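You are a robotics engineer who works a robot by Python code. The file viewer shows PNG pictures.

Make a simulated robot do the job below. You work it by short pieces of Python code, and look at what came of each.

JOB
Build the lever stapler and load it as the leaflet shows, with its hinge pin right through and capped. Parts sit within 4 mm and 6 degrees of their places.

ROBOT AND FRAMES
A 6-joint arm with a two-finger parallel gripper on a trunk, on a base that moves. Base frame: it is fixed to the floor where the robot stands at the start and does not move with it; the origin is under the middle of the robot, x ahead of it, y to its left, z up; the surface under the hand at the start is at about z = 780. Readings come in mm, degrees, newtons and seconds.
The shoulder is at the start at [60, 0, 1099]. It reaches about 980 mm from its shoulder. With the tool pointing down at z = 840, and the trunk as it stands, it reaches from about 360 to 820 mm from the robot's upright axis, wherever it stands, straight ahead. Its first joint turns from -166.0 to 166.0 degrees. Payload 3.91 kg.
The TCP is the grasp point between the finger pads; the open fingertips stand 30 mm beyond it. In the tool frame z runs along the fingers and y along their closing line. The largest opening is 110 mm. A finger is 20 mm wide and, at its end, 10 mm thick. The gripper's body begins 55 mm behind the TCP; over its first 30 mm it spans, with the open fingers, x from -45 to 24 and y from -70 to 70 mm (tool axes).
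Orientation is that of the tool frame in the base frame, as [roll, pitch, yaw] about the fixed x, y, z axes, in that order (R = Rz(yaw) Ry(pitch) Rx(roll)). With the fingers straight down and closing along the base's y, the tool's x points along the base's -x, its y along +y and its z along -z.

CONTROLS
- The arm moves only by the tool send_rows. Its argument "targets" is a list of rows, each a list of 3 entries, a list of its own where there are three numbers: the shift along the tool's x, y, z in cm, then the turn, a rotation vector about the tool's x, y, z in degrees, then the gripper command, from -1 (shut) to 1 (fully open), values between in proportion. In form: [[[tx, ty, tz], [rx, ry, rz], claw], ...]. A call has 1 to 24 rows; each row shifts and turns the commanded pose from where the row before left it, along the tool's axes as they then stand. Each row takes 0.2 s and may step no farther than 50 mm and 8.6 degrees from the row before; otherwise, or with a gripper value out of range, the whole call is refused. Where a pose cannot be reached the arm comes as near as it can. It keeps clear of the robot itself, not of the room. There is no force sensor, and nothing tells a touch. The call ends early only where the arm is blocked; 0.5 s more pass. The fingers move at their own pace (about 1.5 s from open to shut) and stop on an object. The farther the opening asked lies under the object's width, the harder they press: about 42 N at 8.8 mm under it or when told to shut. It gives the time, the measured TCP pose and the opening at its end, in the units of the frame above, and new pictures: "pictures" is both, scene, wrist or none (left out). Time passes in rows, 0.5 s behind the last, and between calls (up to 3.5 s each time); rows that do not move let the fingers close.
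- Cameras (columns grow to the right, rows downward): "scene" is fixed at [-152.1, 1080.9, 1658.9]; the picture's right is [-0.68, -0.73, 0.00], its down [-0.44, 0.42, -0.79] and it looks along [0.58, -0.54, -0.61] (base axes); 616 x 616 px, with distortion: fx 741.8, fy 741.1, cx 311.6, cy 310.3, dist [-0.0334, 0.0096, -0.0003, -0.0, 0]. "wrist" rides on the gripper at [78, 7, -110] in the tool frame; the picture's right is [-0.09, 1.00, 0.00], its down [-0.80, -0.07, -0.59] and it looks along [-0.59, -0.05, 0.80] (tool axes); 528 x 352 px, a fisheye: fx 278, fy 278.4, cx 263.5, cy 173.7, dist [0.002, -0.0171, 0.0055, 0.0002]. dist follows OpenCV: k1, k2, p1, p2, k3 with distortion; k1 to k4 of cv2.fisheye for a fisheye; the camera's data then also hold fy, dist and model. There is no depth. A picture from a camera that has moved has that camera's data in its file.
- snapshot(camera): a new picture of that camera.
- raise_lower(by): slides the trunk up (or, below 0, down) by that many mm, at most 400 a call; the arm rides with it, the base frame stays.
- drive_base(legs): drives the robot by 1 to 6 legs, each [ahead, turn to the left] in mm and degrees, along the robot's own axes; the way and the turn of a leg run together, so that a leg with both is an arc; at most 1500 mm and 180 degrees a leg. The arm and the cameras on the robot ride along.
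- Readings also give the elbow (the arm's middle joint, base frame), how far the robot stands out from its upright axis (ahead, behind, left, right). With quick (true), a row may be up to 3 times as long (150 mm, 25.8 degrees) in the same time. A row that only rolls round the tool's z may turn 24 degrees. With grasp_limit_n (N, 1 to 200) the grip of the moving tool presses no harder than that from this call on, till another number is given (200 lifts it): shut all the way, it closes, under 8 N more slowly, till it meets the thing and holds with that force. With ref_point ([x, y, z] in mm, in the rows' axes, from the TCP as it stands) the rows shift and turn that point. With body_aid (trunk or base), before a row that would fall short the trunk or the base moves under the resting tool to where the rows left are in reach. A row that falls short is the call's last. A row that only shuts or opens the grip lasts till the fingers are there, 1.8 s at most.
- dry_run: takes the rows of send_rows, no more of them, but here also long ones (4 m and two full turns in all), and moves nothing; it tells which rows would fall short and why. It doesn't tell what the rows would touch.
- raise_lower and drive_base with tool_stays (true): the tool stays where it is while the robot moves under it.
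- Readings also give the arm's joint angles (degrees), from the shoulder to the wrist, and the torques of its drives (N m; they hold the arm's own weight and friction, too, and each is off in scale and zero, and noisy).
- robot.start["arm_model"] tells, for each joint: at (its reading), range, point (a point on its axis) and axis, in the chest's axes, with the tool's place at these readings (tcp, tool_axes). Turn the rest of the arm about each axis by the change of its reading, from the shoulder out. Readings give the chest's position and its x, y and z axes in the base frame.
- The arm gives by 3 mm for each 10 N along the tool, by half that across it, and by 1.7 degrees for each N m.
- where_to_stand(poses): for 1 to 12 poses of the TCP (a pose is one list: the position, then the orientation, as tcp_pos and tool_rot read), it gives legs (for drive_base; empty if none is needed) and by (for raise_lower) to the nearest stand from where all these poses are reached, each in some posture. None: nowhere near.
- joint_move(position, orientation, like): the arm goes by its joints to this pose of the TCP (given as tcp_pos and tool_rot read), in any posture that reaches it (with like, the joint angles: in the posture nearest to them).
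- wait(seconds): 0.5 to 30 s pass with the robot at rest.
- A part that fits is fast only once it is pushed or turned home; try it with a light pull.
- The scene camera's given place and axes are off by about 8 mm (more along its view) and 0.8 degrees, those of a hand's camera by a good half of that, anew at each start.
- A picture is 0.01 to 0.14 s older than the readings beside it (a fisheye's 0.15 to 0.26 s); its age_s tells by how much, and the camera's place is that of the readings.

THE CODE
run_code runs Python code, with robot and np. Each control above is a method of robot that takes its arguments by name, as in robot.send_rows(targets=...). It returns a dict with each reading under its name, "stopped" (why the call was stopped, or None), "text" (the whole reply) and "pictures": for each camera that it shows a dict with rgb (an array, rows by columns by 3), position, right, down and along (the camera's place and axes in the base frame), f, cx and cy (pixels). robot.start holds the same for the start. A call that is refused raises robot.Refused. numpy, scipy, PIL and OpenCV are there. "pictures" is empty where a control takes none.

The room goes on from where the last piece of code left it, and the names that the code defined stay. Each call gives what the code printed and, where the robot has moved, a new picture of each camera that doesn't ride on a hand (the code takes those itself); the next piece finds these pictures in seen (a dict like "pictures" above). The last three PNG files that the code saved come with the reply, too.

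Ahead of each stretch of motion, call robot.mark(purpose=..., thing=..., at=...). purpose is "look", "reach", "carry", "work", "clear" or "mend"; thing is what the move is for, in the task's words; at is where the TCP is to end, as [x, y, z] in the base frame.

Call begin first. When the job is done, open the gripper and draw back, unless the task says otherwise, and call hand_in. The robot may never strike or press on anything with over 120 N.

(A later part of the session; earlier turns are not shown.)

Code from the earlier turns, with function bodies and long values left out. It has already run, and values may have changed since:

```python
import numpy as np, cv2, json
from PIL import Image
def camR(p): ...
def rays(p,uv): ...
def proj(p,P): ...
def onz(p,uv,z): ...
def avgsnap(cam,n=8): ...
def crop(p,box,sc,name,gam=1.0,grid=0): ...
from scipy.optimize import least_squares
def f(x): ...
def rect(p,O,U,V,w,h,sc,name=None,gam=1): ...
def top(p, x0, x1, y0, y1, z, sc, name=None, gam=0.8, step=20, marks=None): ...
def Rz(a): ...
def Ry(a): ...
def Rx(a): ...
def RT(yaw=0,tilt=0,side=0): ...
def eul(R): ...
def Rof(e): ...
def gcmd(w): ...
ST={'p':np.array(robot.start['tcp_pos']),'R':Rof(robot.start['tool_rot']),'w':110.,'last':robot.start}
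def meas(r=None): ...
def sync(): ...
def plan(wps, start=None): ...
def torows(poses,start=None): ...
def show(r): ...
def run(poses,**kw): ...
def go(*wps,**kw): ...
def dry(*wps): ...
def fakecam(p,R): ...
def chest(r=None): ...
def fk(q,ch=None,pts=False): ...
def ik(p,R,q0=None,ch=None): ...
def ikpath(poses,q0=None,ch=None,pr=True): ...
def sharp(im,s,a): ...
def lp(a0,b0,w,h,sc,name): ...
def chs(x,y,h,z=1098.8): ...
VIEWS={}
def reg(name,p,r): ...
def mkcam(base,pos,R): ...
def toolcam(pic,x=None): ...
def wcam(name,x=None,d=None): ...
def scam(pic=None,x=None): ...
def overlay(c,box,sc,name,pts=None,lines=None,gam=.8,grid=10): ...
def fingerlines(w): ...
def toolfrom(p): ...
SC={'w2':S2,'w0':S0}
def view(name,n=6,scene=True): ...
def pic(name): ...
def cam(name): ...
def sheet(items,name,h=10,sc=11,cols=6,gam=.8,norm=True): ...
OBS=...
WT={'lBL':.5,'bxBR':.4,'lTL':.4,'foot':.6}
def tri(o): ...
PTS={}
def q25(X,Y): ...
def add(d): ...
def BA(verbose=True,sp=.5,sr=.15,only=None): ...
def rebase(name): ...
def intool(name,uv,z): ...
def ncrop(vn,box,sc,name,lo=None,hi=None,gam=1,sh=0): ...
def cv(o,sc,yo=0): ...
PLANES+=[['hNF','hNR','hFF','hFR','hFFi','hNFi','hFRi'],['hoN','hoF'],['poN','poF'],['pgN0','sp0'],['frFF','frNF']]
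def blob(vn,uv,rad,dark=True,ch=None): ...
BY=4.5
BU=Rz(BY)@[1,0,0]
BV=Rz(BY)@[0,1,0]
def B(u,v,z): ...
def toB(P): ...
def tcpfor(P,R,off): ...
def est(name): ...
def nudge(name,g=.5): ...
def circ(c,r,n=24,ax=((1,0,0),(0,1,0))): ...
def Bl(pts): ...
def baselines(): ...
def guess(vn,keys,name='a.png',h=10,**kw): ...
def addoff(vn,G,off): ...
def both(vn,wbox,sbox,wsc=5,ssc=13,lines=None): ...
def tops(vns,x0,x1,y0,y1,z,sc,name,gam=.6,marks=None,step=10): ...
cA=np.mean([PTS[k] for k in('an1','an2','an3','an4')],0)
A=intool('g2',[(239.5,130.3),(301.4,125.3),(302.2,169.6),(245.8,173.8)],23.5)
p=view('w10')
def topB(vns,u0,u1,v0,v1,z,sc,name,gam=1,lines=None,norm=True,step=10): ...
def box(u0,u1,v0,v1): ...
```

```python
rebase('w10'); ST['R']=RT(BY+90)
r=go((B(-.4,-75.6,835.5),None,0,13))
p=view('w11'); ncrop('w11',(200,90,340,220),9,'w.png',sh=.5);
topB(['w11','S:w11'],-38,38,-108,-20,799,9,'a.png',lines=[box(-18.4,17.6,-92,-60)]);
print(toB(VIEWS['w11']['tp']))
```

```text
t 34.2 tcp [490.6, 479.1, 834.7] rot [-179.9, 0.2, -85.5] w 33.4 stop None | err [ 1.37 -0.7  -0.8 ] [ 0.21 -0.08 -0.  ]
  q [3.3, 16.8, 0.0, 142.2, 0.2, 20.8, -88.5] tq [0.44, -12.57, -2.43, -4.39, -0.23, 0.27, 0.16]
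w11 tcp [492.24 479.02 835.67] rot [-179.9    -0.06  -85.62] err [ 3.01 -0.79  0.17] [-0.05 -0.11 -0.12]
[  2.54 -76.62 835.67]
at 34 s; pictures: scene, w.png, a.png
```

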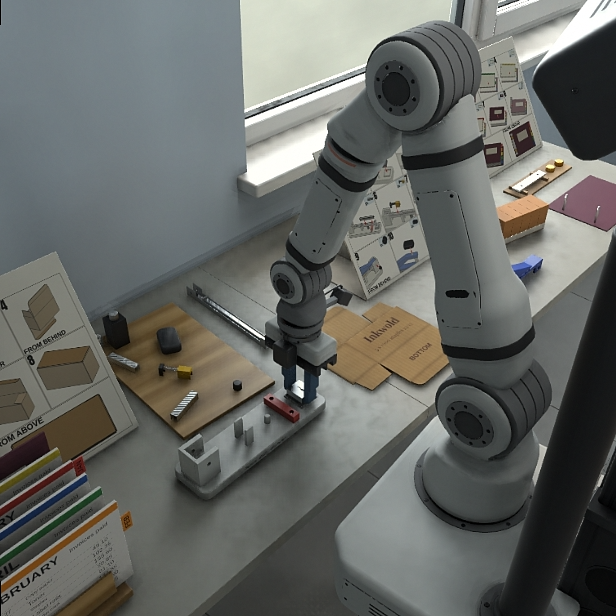

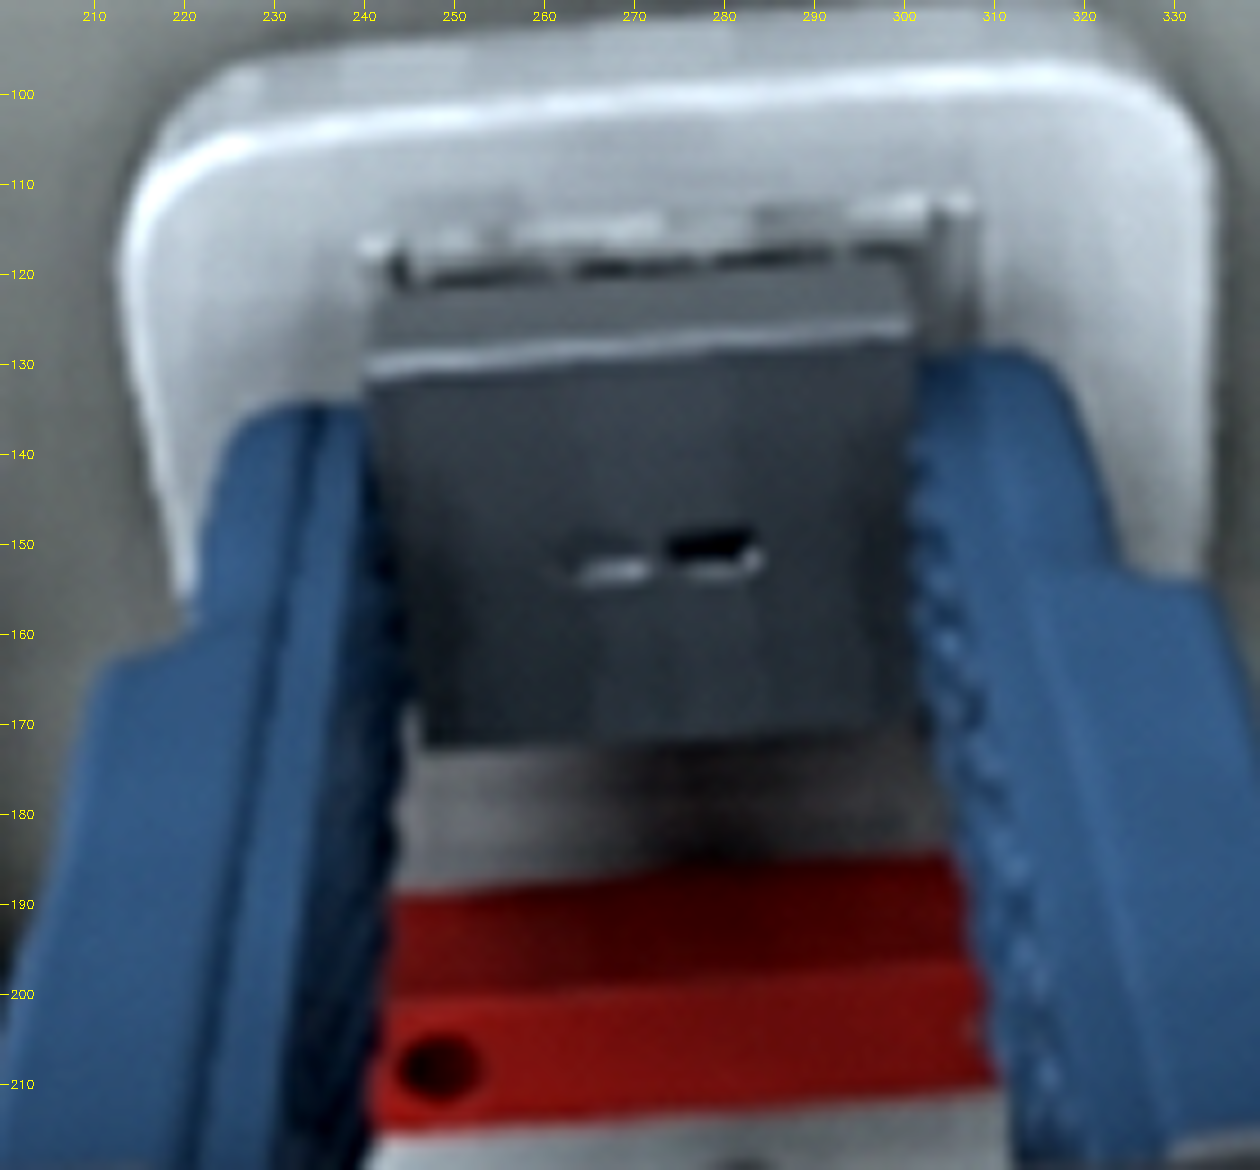

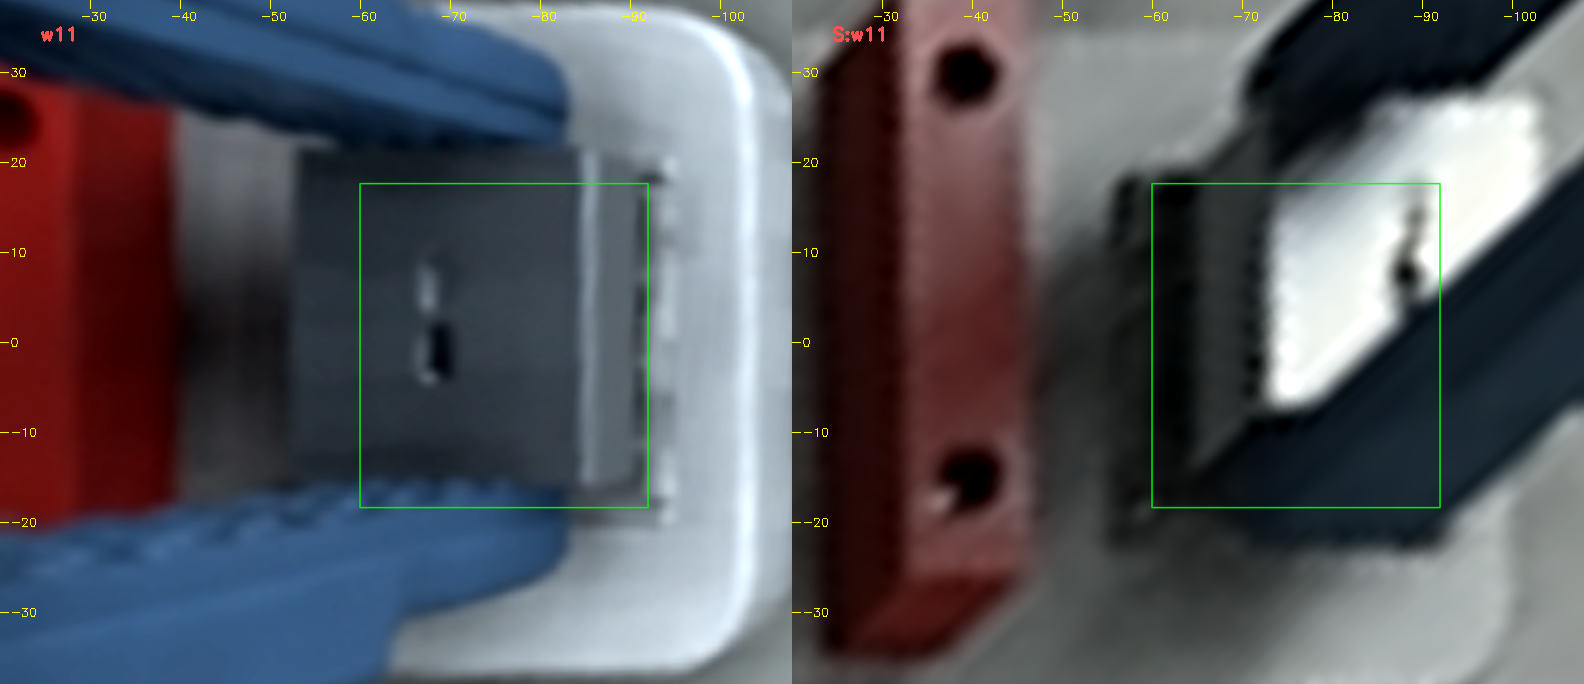

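```python
p1=ST['p']-2.0*BU+.3*BV
r=go((p1,None,0,5),(p1+[0,0,-7],None,0,3.5))
p=view('w12'); ncrop('w12',(200,90,340,220),9,'w.png',sh=.5);
topB(['w12','S:w12'],-38,38,-108,-20,799,9,'a.png',lines=[box(-18.4,17.6,-92,-60)]);
print(toB(VIEWS['w12']['tp']))
```

```text
t 35.0 tcp [489.4, 481.7, 830.8] rot [-179.8, 0.2, -85.5] w 33.4 stop None | err [2.18 1.76 2.3 ] [ 0.22 -0.18 -0.  ]
  q [3.1, 17.3, 0.0, 142.6, 0.3, 20.0, -88.4] tq [1.11, -7.06, -2.45, -1.82, -0.27, 0.4, 0.16]
w12 tcp [489.36 480.56 830.2 ] rot [-179.95   -0.03  -85.49] err [2.15 0.62 1.7 ] [-0.03 -0.05  0.01]
[ -0.21 -74.85 830.2 ]
at 35 s; pictures: scene, w.png, a.png
```

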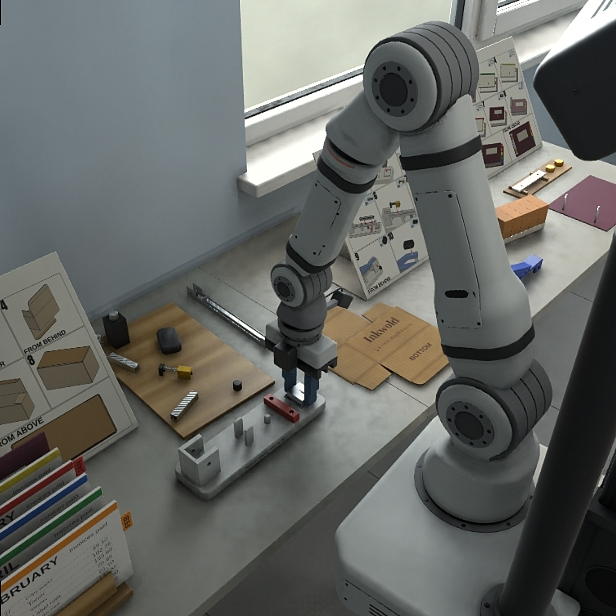

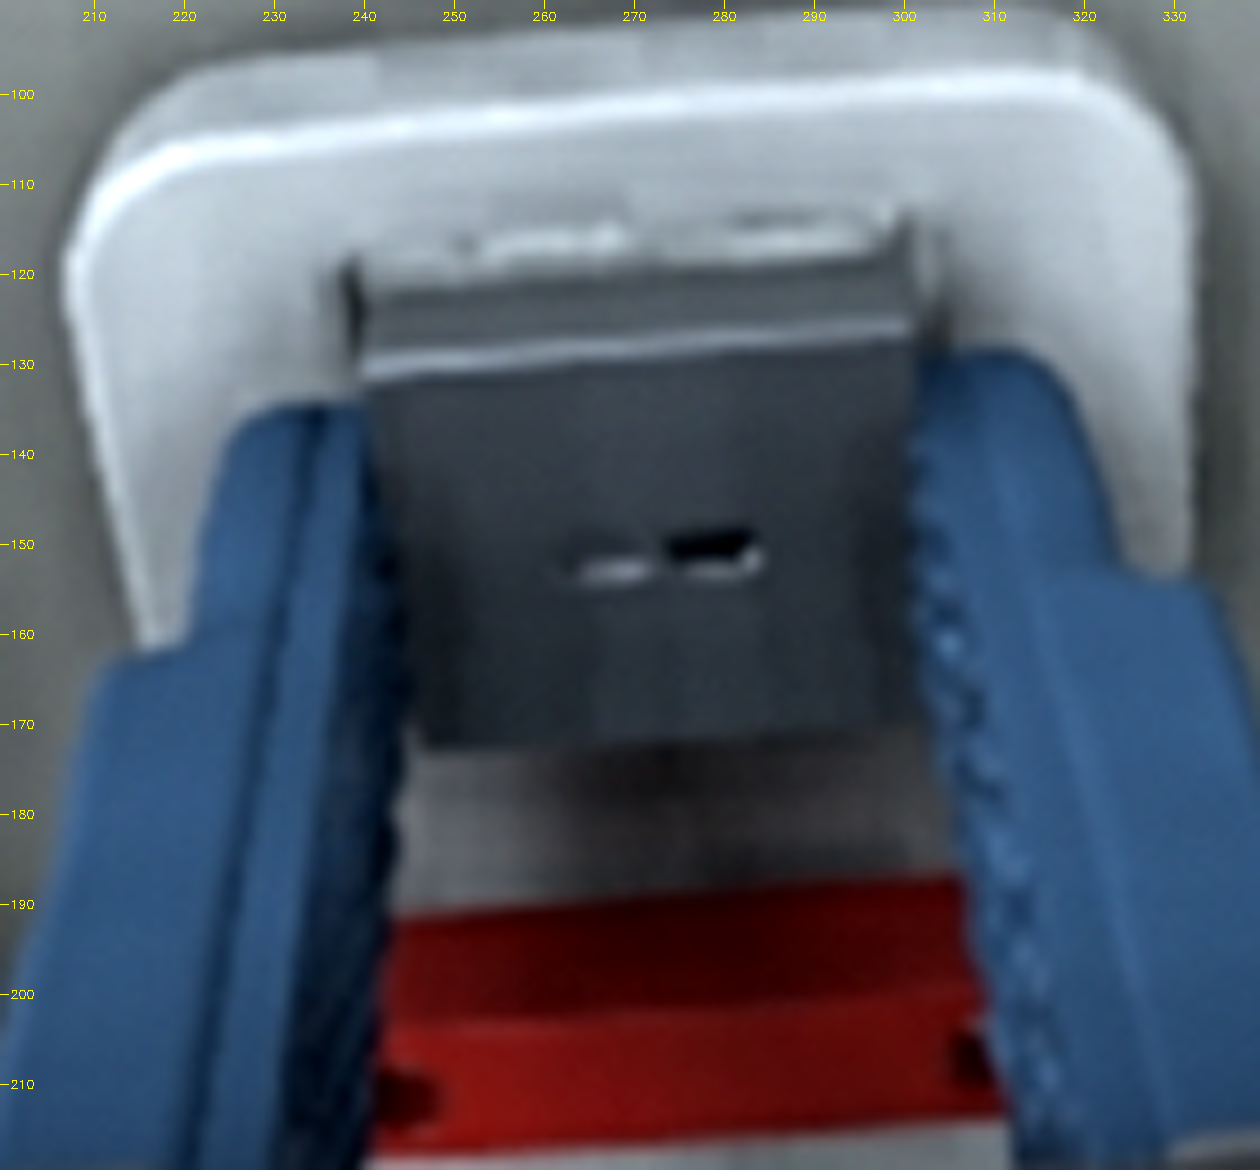

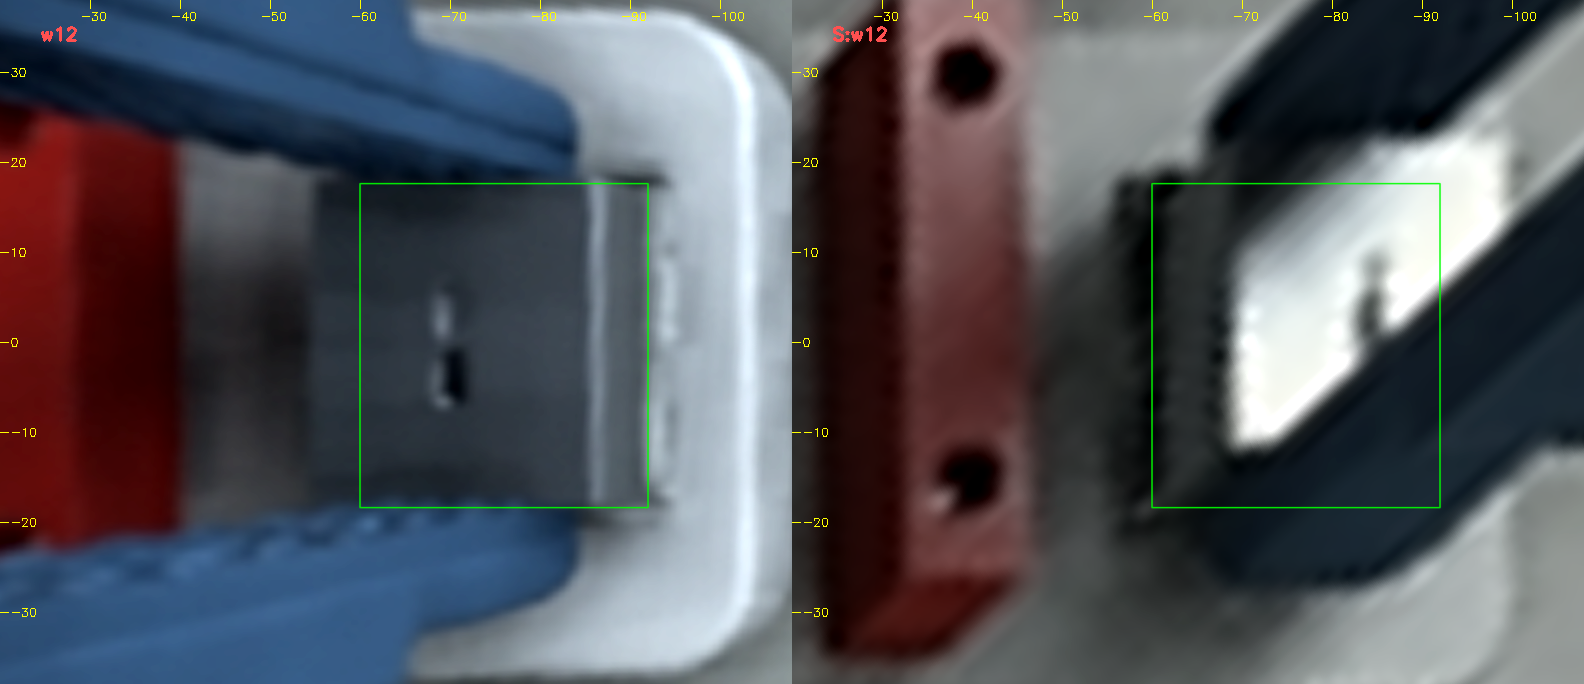

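```python
a=ncrop('S:w12',(278,378,322,412),16,'a.png',0,255,.8); b=ncrop('S:w11',(278,378,322,412),16,'a.png',0,255,.8); c_=ncrop('S',(278,378,322,412),16,'a.png',0,255,.8)
Image.fromarray(np.vstack([np.hstack([a,b]),np.hstack([c_,c_*0])])).save('a.png')
hh=[blob('S:w12',(290.9,411),3.6,ch=0)[0],blob('S:w12',(271,397.5),3.6,ch=0)[0]]; print(hh,toB(onz(scam(),hh,810)))
PTS['st1']=onz(scam(),hh,810)[0]; PTS['st2']=onz(scam(),hh,810)[1]
it=[]
for vn in('w10','w11','w12'):
    for k in('bNR','cap','st1','st2','frFF','frNF'): it.append((vn,k,proj(cam(vn),PTS[k])[0]))
sheet(it,'b.png'); GG={(a,b):c for a,b,c in it}
```

```text
[array([291.2 , 411.13]), array([270.89, 398.08])] [[-22.43 -32.21 810.  ]
 [ 21.41 -31.2  810.  ]]
at 35 s; pictures: a.png, b.png
```

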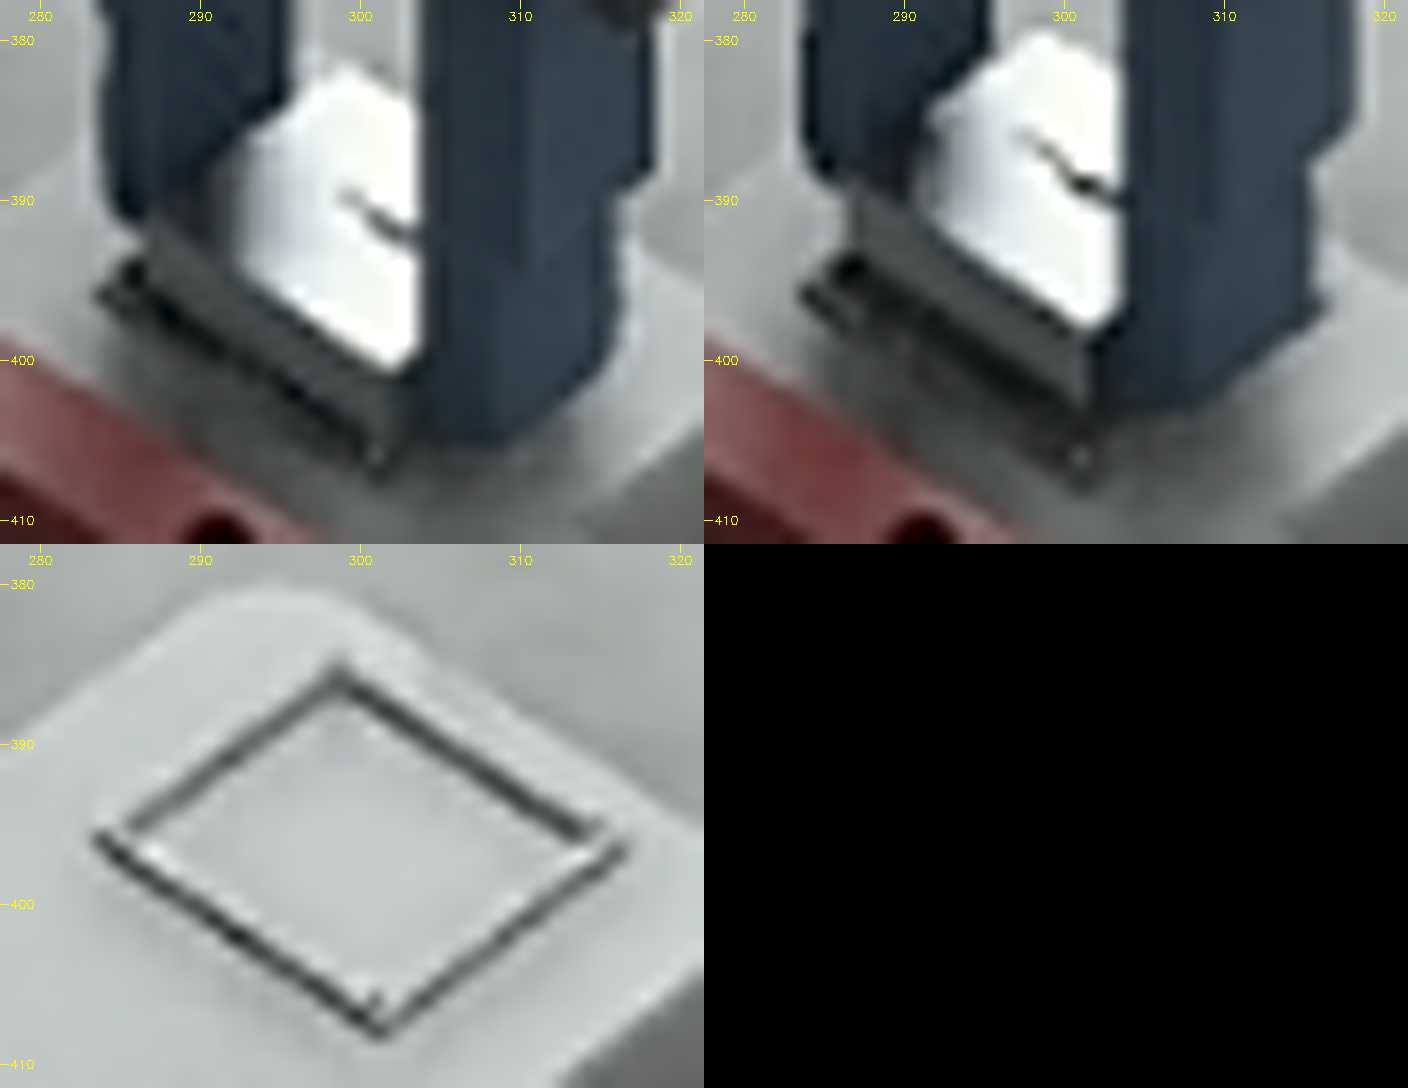

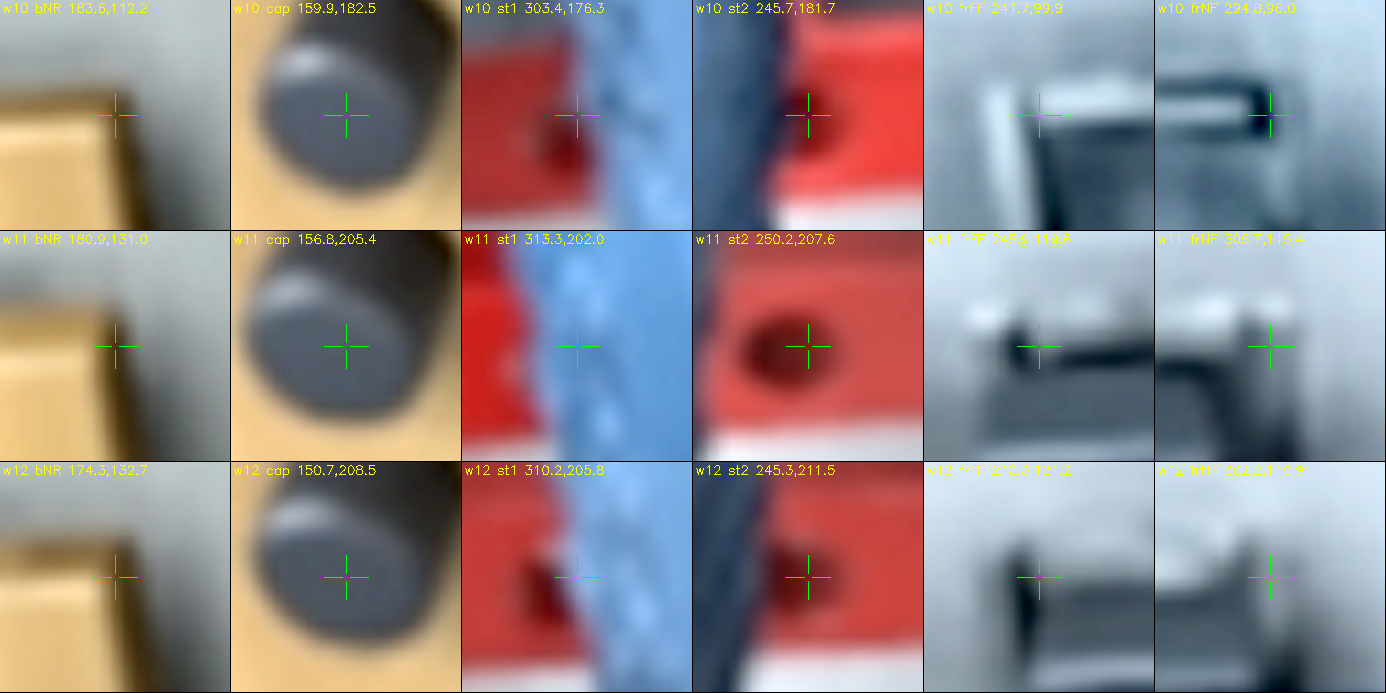

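```python
def ao(vn,off): add({k:{vn:tuple(GG[(vn,k)]+np.array(o))} for k,o in off.items()})
ao('w10',{'bNR':(-.4,-.1),'cap':(-.7,.2),'st1':(-.6,2.6),'st2':(-.8,.4),'frFF':(-1.7,.6),'frNF':(-.2,1.3)})
ao('w11',{'bNR':(-1.1,-.3),'cap':(-1.5,.1),'st2':(-1.8,.6)})
ao('w12',{'bNR':(-1.3,-.7),'cap':(-1.0,-.6),'st2':(-1.4,.3)})
add({'st1':{'S':tuple(hh[0])},'st2':{'S':tuple(hh[1])}}); WT['st1']=.5
add({'a12NR':{'S':(302.2,400.9),'w12':(302.2,169.3)},'a12FF':{'S':(299.1,381.6),'w12':(239.6,130.2)},
     'a11NR':{'S':(301.6,398.0),'w11':(302.2,169.3)},'a11FF':{'S':(298.7,379.0),'w11':(239.8,130.2)}})
BA(sp=.8,only=[])
for k in('a12NR','a12FF','a11NR','a11FF','frFF','frNF','st1','st2','sp0','sp1','poN','poF','hNF','hFF','hNR','hFR'): print(k,toB(PTS[k]))
print(toB(est('w12')[0]),toB(est('w11')[0]))
```

```text
cost 97.3 n 497 w [ 7.8  -3.94 -4.6   0.2  -0.32  0.26] sd [0.49 0.38 0.75 0.13 0.12 0.1 ] 
s [  5.14  -4.85 -10.25  -0.25   0.78  -0.67] sd [2.47 3.25 3.11 0.13 0.15 0.12] {'a': 9.45, 'z': 30.04, 'b': 0.91}
g1 [ 0.11 -1.04 -1.81 -0.12  0.01  0.05]
w10 [-0.2  -0.26 -0.02 -0.01 -0.    0.02]
w11 [-0.71 -0.17 -0.07 -0.02 -0.02  0.06]
w12 [-0.51  0.13  0.03  0.03 -0.03  0.02]
w2 [-0.94  0.37  0.44  0.04 -0.02 -0.04]
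w3 [ 0.02  0.48 -0.13  0.18  0.07 -0.03]
w4 [ 0.76  0.73  0.43 -0.34  0.03  0.22]
w5 [ 1.03  0.44  0.36  0.12 -0.16 -0.37]
w6 [ 0.06 -0.74  0.48  0.01 -0.    0.04]
w7 [ 0.94  0.65 -0.06 -0.04  0.05  0.01]
w9 [-0.44 -0.7  -0.15 -0.07  0.15  0.05]
[('w2', 's1b', [0.7, -0.9]), ('w2', 'an1', [-0.7, -0.7]), ('S', 'bNL', [-0.2, 0.8]), ('S', 'hFRi', [0.9, -0.2]), ('S', 'an2', [1.0, -0.1]), ('g1', 'lBL', [0.2, 0.8]), ('w3', 'f-1-1', [0.3, -1.2]), ('w3', 'f1-1', [1.2, 0.6]), ('S:w4', 'f-11', [0.3, -0.9])]
a12NR [-17.89 -61.69 808.77]
a12FF [ 16.11 -91.29 808.83]
a11NR [-15.46 -62.81 812.82]
a11FF [ 18.73 -92.51 812.43]
frFF [ 17.41 -92.3  799.29]
frNF [-18.88 -91.67 799.47]
st1 [-22.15 -31.19 811.33]
st2 [ 21.79 -31.15 810.24]
sp0 [ -1.12   0.87 797.2 ]
sp1 [  0.2   -0.1  808.87]
poN [-12.37  50.52 830.58]
poF [ 12.4   50.75 830.67]
hNF [-21.55 118.73 846.61]
hFF [ 21.75 118.5  846.75]
hNR [-21.49 157.8  846.69]
hFR [ 21.6  158.39 846.72]
[ -0.71 -74.68 830.22] [  1.82 -76.73 835.59]
at 35 s; pictures: none, as the robot has not moved
```

```python
robot.mark(purpose='clear',thing='anvil',at=(ST['p']+[0,0,22]).tolist())
p0=ST['p'].copy()
r=go((p0+[0,0,1.5],None,0,5),(None,None,43),(p0+[0,0,22],None,43,20))
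p=view('w13'); ncrop('w13',(200,80,340,210),9,'w.png',sh=.5);
a=ncrop('S:w12',(278,374,322,412),16,'a.png',0,255,.8); b=ncrop('S:w13',(278,374,322,412),16,'a.png',0,255,.8)
Image.fromarray(np.hstack([a,b])).save('a.png')
```

```text
t 36.4 tcp [487.5, 479.2, 848.6] rot [-179.8, 0.2, -85.4] w 43.1 stop None | err [ 0.28 -0.74 -1.9 ] [ 0.22 -0.18  0.1 ]
  q [3.2, 14.0, 0.0, 142.5, 0.1, 23.3, -88.4] tq [0.85, -10.78, -2.39, -4.77, -0.11, 0.27, 0.09]
w13 tcp [488.5  478.42 849.44] rot [-179.92   -0.    -85.56] err [ 1.29 -1.52 -1.06] [ 0.   -0.08 -0.06]
at 36 s; pictures: scene, w.png, a.png
```

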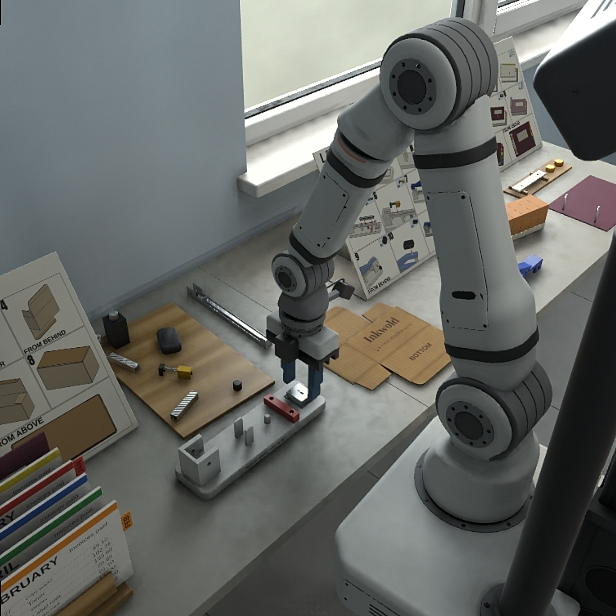

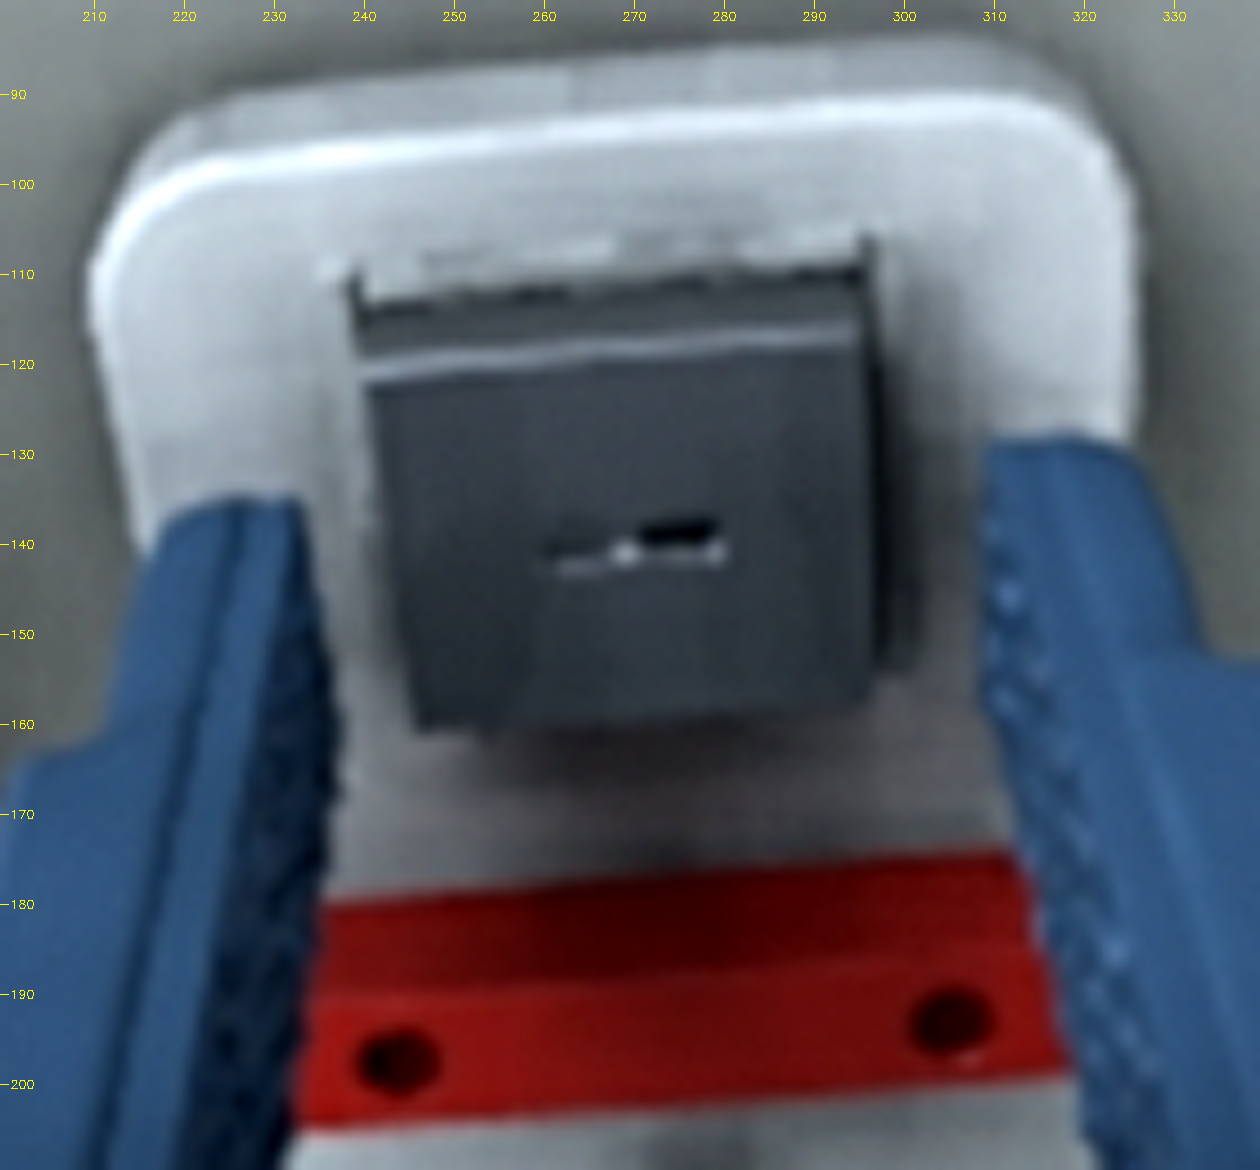

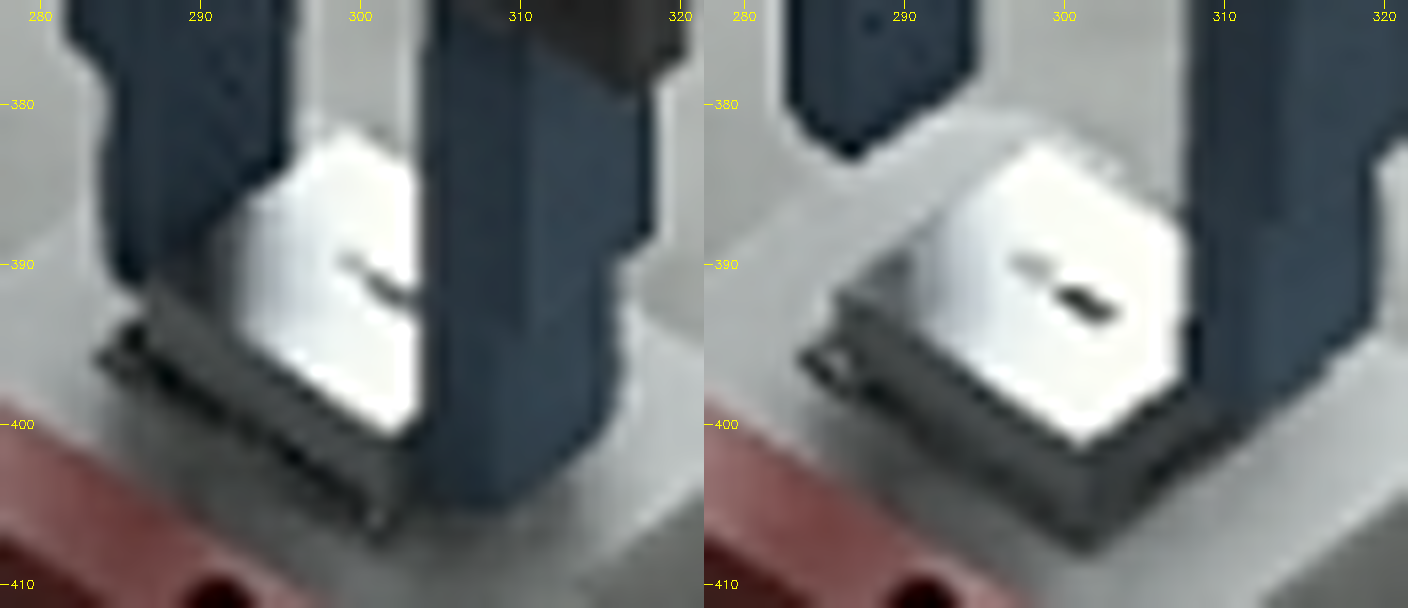

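```python
add({'st1':{'w13':tuple(blob('w13',(305.2,193),7.5,ch=0)[0])},'st2':{'w13':tuple(blob('w13',(243.7,197.5),7.5,ch=0)[0])}})
print(toB(tri({'S':(301.1,401.5),'w13':(296.8,157)})),toB(tri({'S':(298.3,382.2),'w13':(239.5,120.5)})),toB(tri({k:v for k,v in OBS['st1'].items() if k in('S','w13')})))
T=[]
for vn in('w2','w3','w4','g1','w10','S'):
    u=proj(cam(vn),[830,650,797])[0].round().astype(int); u=np.clip(u,25,600); T.append(ncrop(vn,(u[0]-22,u[1]-22,u[0]+22,u[1]+22),11,'a.png',sh=.6,gam=.8))
Image.fromarray(np.vstack([np.hstack(T[:3]),np.hstack(T[3:])])).save('a.png')
ncrop('w9',(255,130,335,230),10,'b.png',sh=.6,gam=.6);
```

```text
[-17.06 -60.05 808.03] [ 17.33 -90.22 807.63] [-22.22 -31.04 811.54]
at 36 s; pictures: a.png, b.png
```

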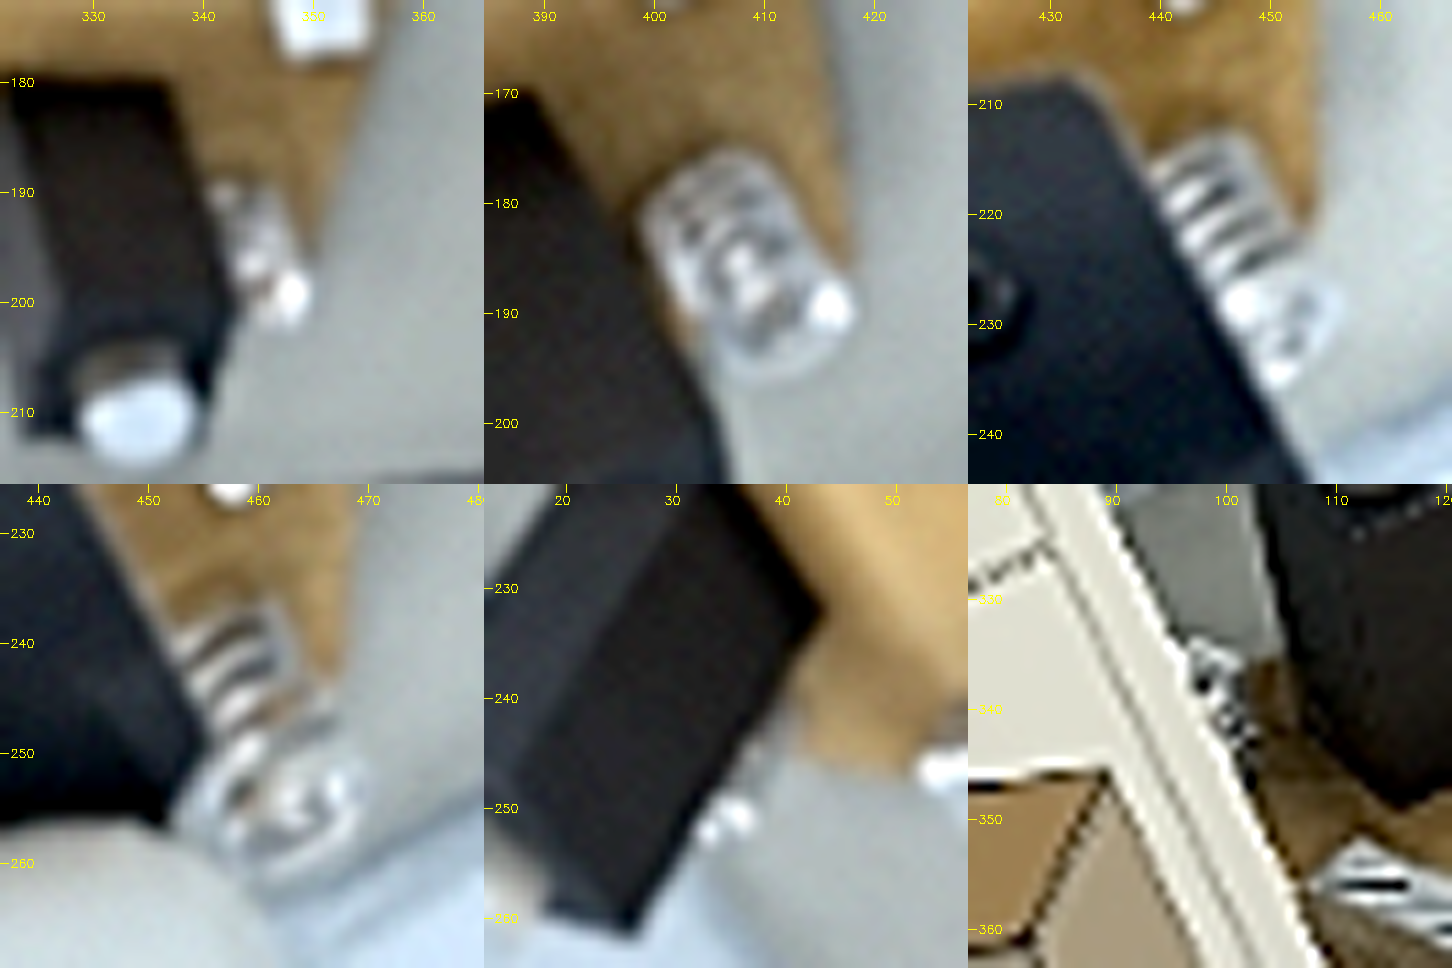

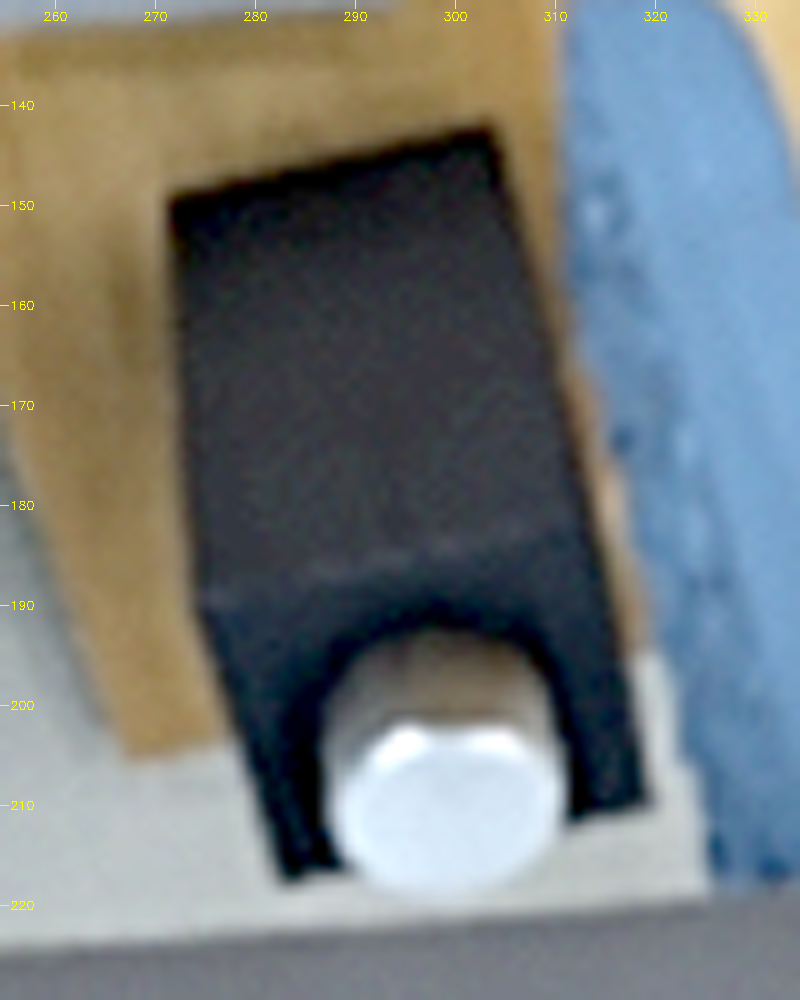

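```python
spr={'w3':(411.3,190.5),'w4':(450.7,229.8),'g1':(463.3,254),'w2':(346,198.8),'S':(97,336.5)}
Pt=tri(spr); print(Pt,[(k,(proj(cam(k),Pt)[0]-v).round(1)) for k,v in spr.items()])
for k,uv in {'w3':(404.8,180.5),'w4':(443.3,217),'g1':(456.5,240.5)}.items(): print(k,onz(cam(k),uv,786.5),onz(cam(k),spr[k],808))
c=cam('w9'); print(onz(c,[(271,149.3),(304,141.7)],786))
for z in(836,838,840,842): print(z,onz(c,[(274.2,190),(313.5,181.5),(282.5,218),(319.3,210)],z).round(1).tolist())
T=[]
def cyl(c,r,z0,z1): return [circ((c[0],c[1],z0),r),circ((c[0],c[1],z1),r)]
def cub(x0,x1,y0,y1,z0,z1): 
    return [[(x0,y0,z),(x1,y0,z),(x1,y1,z),(x0,y1,z),(x0,y0,z)] for z in(z0,z1)]+[[(x,y,z0),(x,y,z1)] for x in(x0,x1) for y in(y0,y1)]
L=cyl(Pt,7.5,786,Pt[2])+cub(804,832.5,603.5,632,786,840)
for vn in('w2','w3','w4','g1','w10','S'):
    u=proj(cam(vn),[830,645,800])[0].round().astype(int); u=np.clip(u,25,600); T.append(overlay(cam(vn),(u[0]-22,u[1]-22,u[0]+22,u[1]+22),11,'a.png',lines=L))
Image.fromarray(np.vstack([np.hstack(T[:3]),np.hstack(T[3:])])).save('a.png')
```

```text
[830.24 651.49 808.1 ] [('w3', array([-0. , -0.9])), ('w4', array([-0.6,  0.6])), ('g1', array([0.9, 1.5])), ('w2', array([-0.3,  0.1])), ('S', array([-0.1,  0.9]))]
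w3 [[833.2  651.16 786.5 ]] [[831.82 651.38 808.  ]]
w4 [[832.92 653.07 786.5 ]] [[829.85 652.34 808.  ]]
g1 [[833.28 652.56 786.5 ]] [[826.29 650.23 808.  ]]
[[833.4  605.04 786.  ]
 [803.94 604.88 786.  ]]
836 [[833.5, 609.9, 836.0], [804.0, 609.7, 836.0], [833.9, 640.0, 836.0], [803.7, 639.4, 836.0]]
838 [[833.1, 608.3, 838.0], [804.0, 608.1, 838.0], [833.5, 638.0, 838.0], [803.7, 637.4, 838.0]]
840 [[832.8, 606.6, 840.0], [804.1, 606.5, 840.0], [833.2, 636.0, 840.0], [803.8, 635.5, 840.0]]
842 [[832.5, 605.0, 842.0], [804.1, 604.9, 842.0], [832.9, 634.0, 842.0], [803.8, 633.5, 842.0]]
at 36 s; pictures: a.png
```

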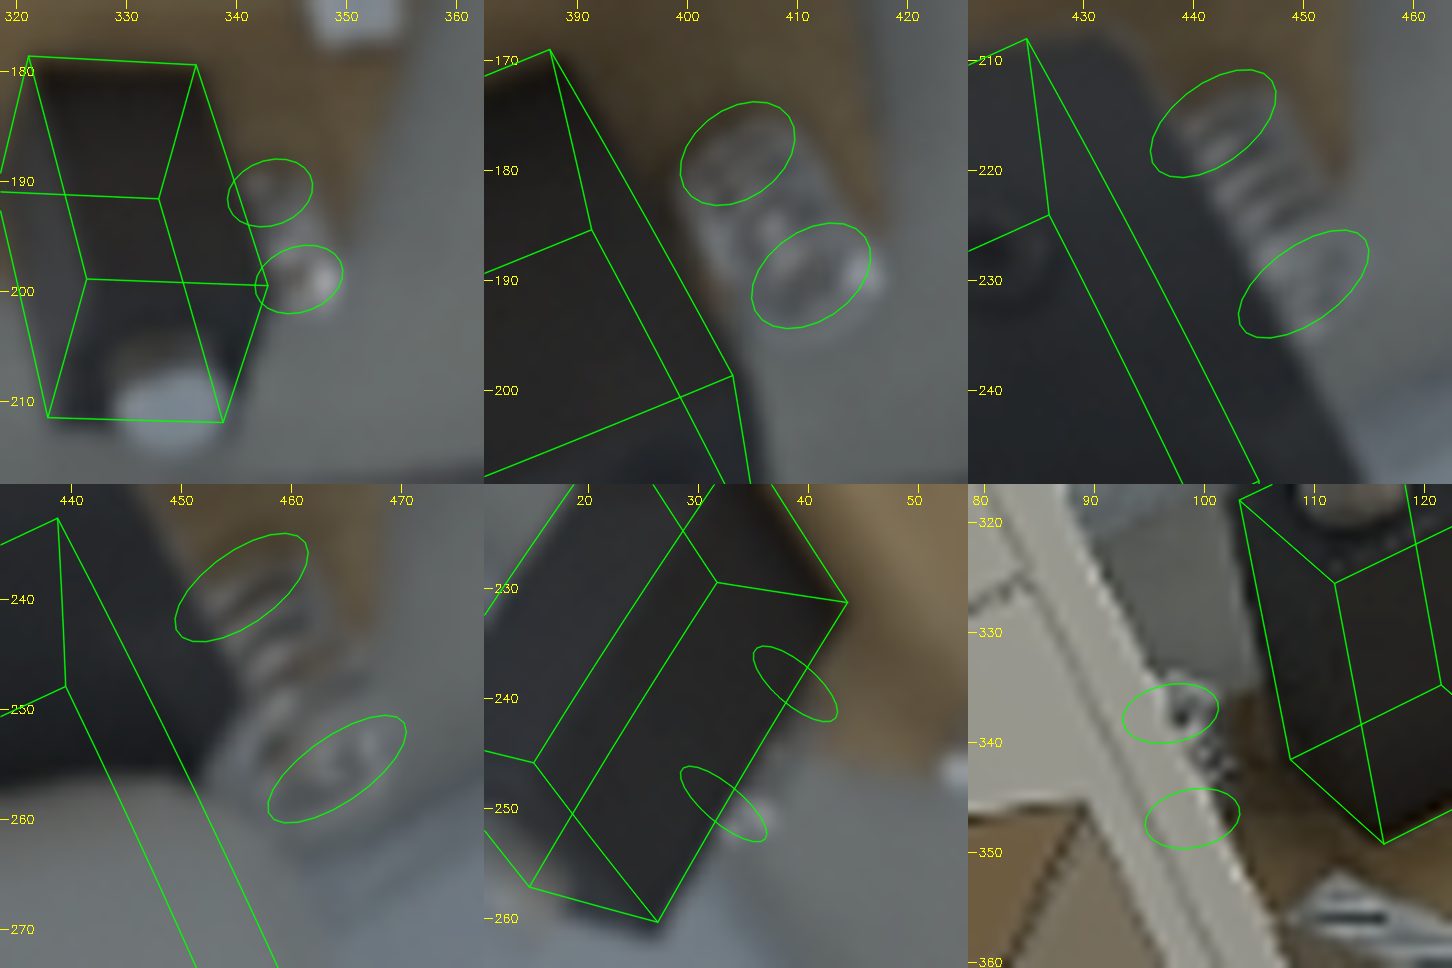

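```python
b0=PTS['bxBR']; sc=scam(); d=rays(sc,(55.5,251.5))[0]
for L_ in (300,307,315):
    t=least_squares(lambda t:[np.linalg.norm(sc['position']+d*t[0]-b0)-L_],[1000]).x[0]; t2=least_squares(lambda t:[np.linalg.norm(sc['position']+d*t[0]-b0)-L_],[1400]).x[0]; print(L_,sc['position']+d*t,sc['position']+d*t2)
# plane of the edge seen in w2
c=cam('w2'); e=rays(c,[(400,90),(436,205)]); nrm=np.cross(e[0],e[1]); t=((c['position']-sc['position'])@nrm)/(d@nrm); LT=sc['position']+d*t; print('top corner',LT,b0)
q,_=ik(np.array([832,652,820.]),RT(90)); _,_,P=fk(q,pts=True); print(q,P)
def segd(a,b,c_,d_):
    s=np.linspace(0,1,60); A=a+(b-a)*s[:,None]; Bq=c_+(d_-c_)*s[:,None]; return np.linalg.norm(A[:,None]-Bq[None],axis=2).min()
for z in(820,860,900):
    q,_=ik(np.array([832,652,z*1.]),RT(90)); _,_,P=fk(q,pts=True); print(z,segd(P[3],P[4],b0,LT),segd(P[4],np.array([832,652,z]),b0,LT))
v=VIEWS['g2']; _,_,P=fk(v['q'],pts=True)
_=overlay(scam(SC['g2']),(60,150,220,340),6,'a.png',lines=[[P[3],P[4],v['tp']],circ(P[4],40,ax=((1,0,0),(0,0,1))),circ(P[4],40)])
```

```text
300 [ 778.15  710.45 1039.43] [ 801.64  701.17 1023.96]
307 [ 736.88  726.76 1066.6 ] [842.91 684.86 996.78]
315 [ 712.82  736.27 1082.45] [866.97 675.35 980.94]
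top corner [ 761.09  717.19 1050.66] [624.35 703.06 781.96]
[ -7.98  56.76   0.    64.87   0.    58.39 -72.54] [[ 173.7   445.06  839.01]
 [ 173.68  445.06  999.01]
 [ 512.52  551.61 1186.73]
 [ 627.58  587.73 1156.85]
 [ 832.01  652.02 1025.  ]
 [ 832.    652.01  955.  ]]
820 83.52046537783816 99.67489437630262
860 90.55974139981015 96.31692264224758
900 108.33693642783523 96.32552407292701
at 36 s; pictures: a.png
```

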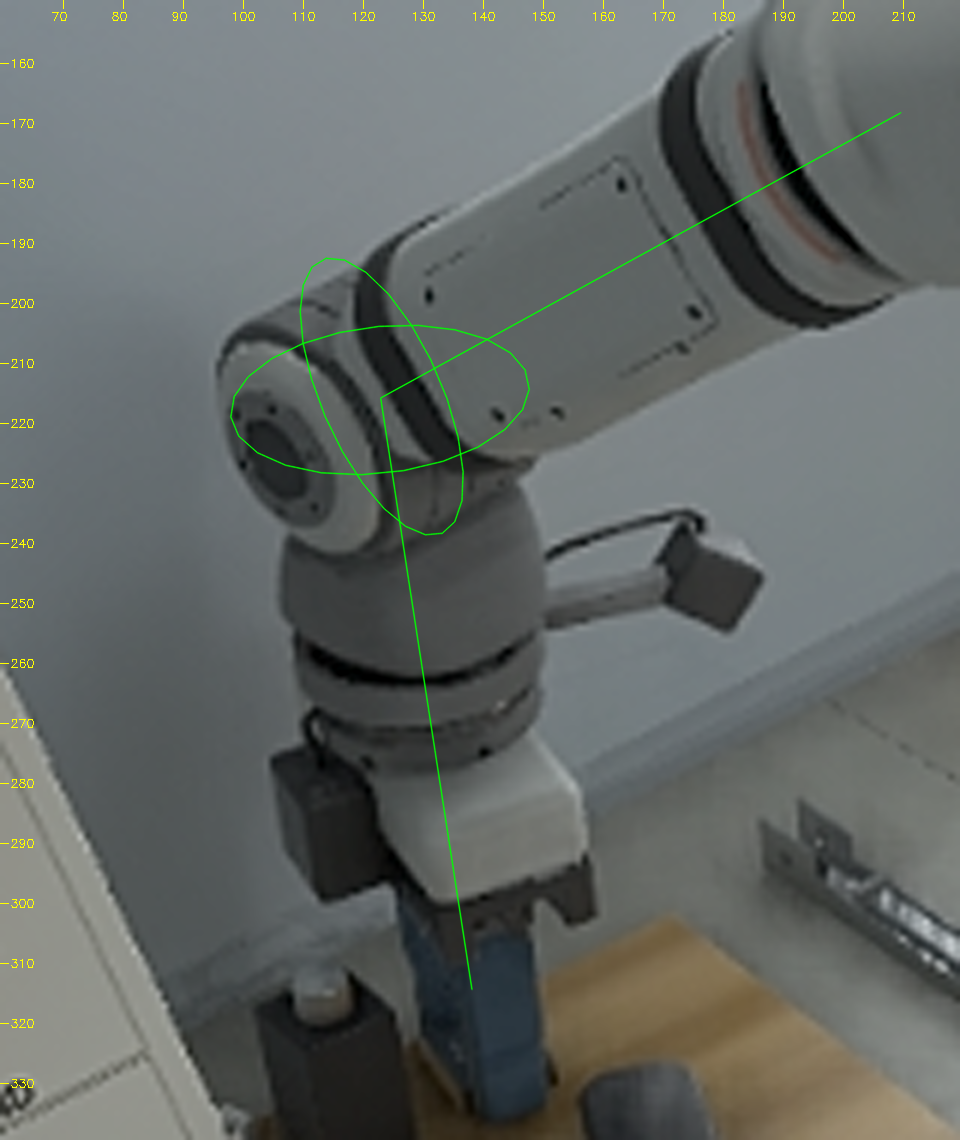

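```python
ST['p']=ST['p']+[1.0,0,-.5]
robot.mark(purpose='reach',thing='spring',at=[832,652,820])
r=go(((540,500,890),None,34,40),((760,610,915),RT(91),34,48),((832,652,905),RT(90),34,30))
p=view('w14'); crop(p,(0,0,528,352),2.5,'w.png',.7,20)
_=overlay(cam('w14'),(230,60,330,160),10,'a.png',lines=cyl((832,652),7.5,786,808)+cub(804,833,605,634,786,842),gam=.6)
```

```text
t 39.1 tcp [830.4, 650.6, 906.6] rot [179.9, -0.1, -89.8] w 33.8 stop None | err [-1.6 -1.4  1.6] [-0.1  0.1  0.2]
  q [-8.0, 51.0, 0.0, 62.0, -0.1, 67.0, -72.8] tq [1.03, -26.93, -2.39, -8.6, -0.04, 0.24, 0.08]
w14 tcp [831.2  651.74 907.5 ] rot [179.89  -0.09 -89.78] err [-0.8  -0.26  2.5 ] [-0.09  0.11  0.22]
at 39 s; pictures: scene, w.png, a.png
```

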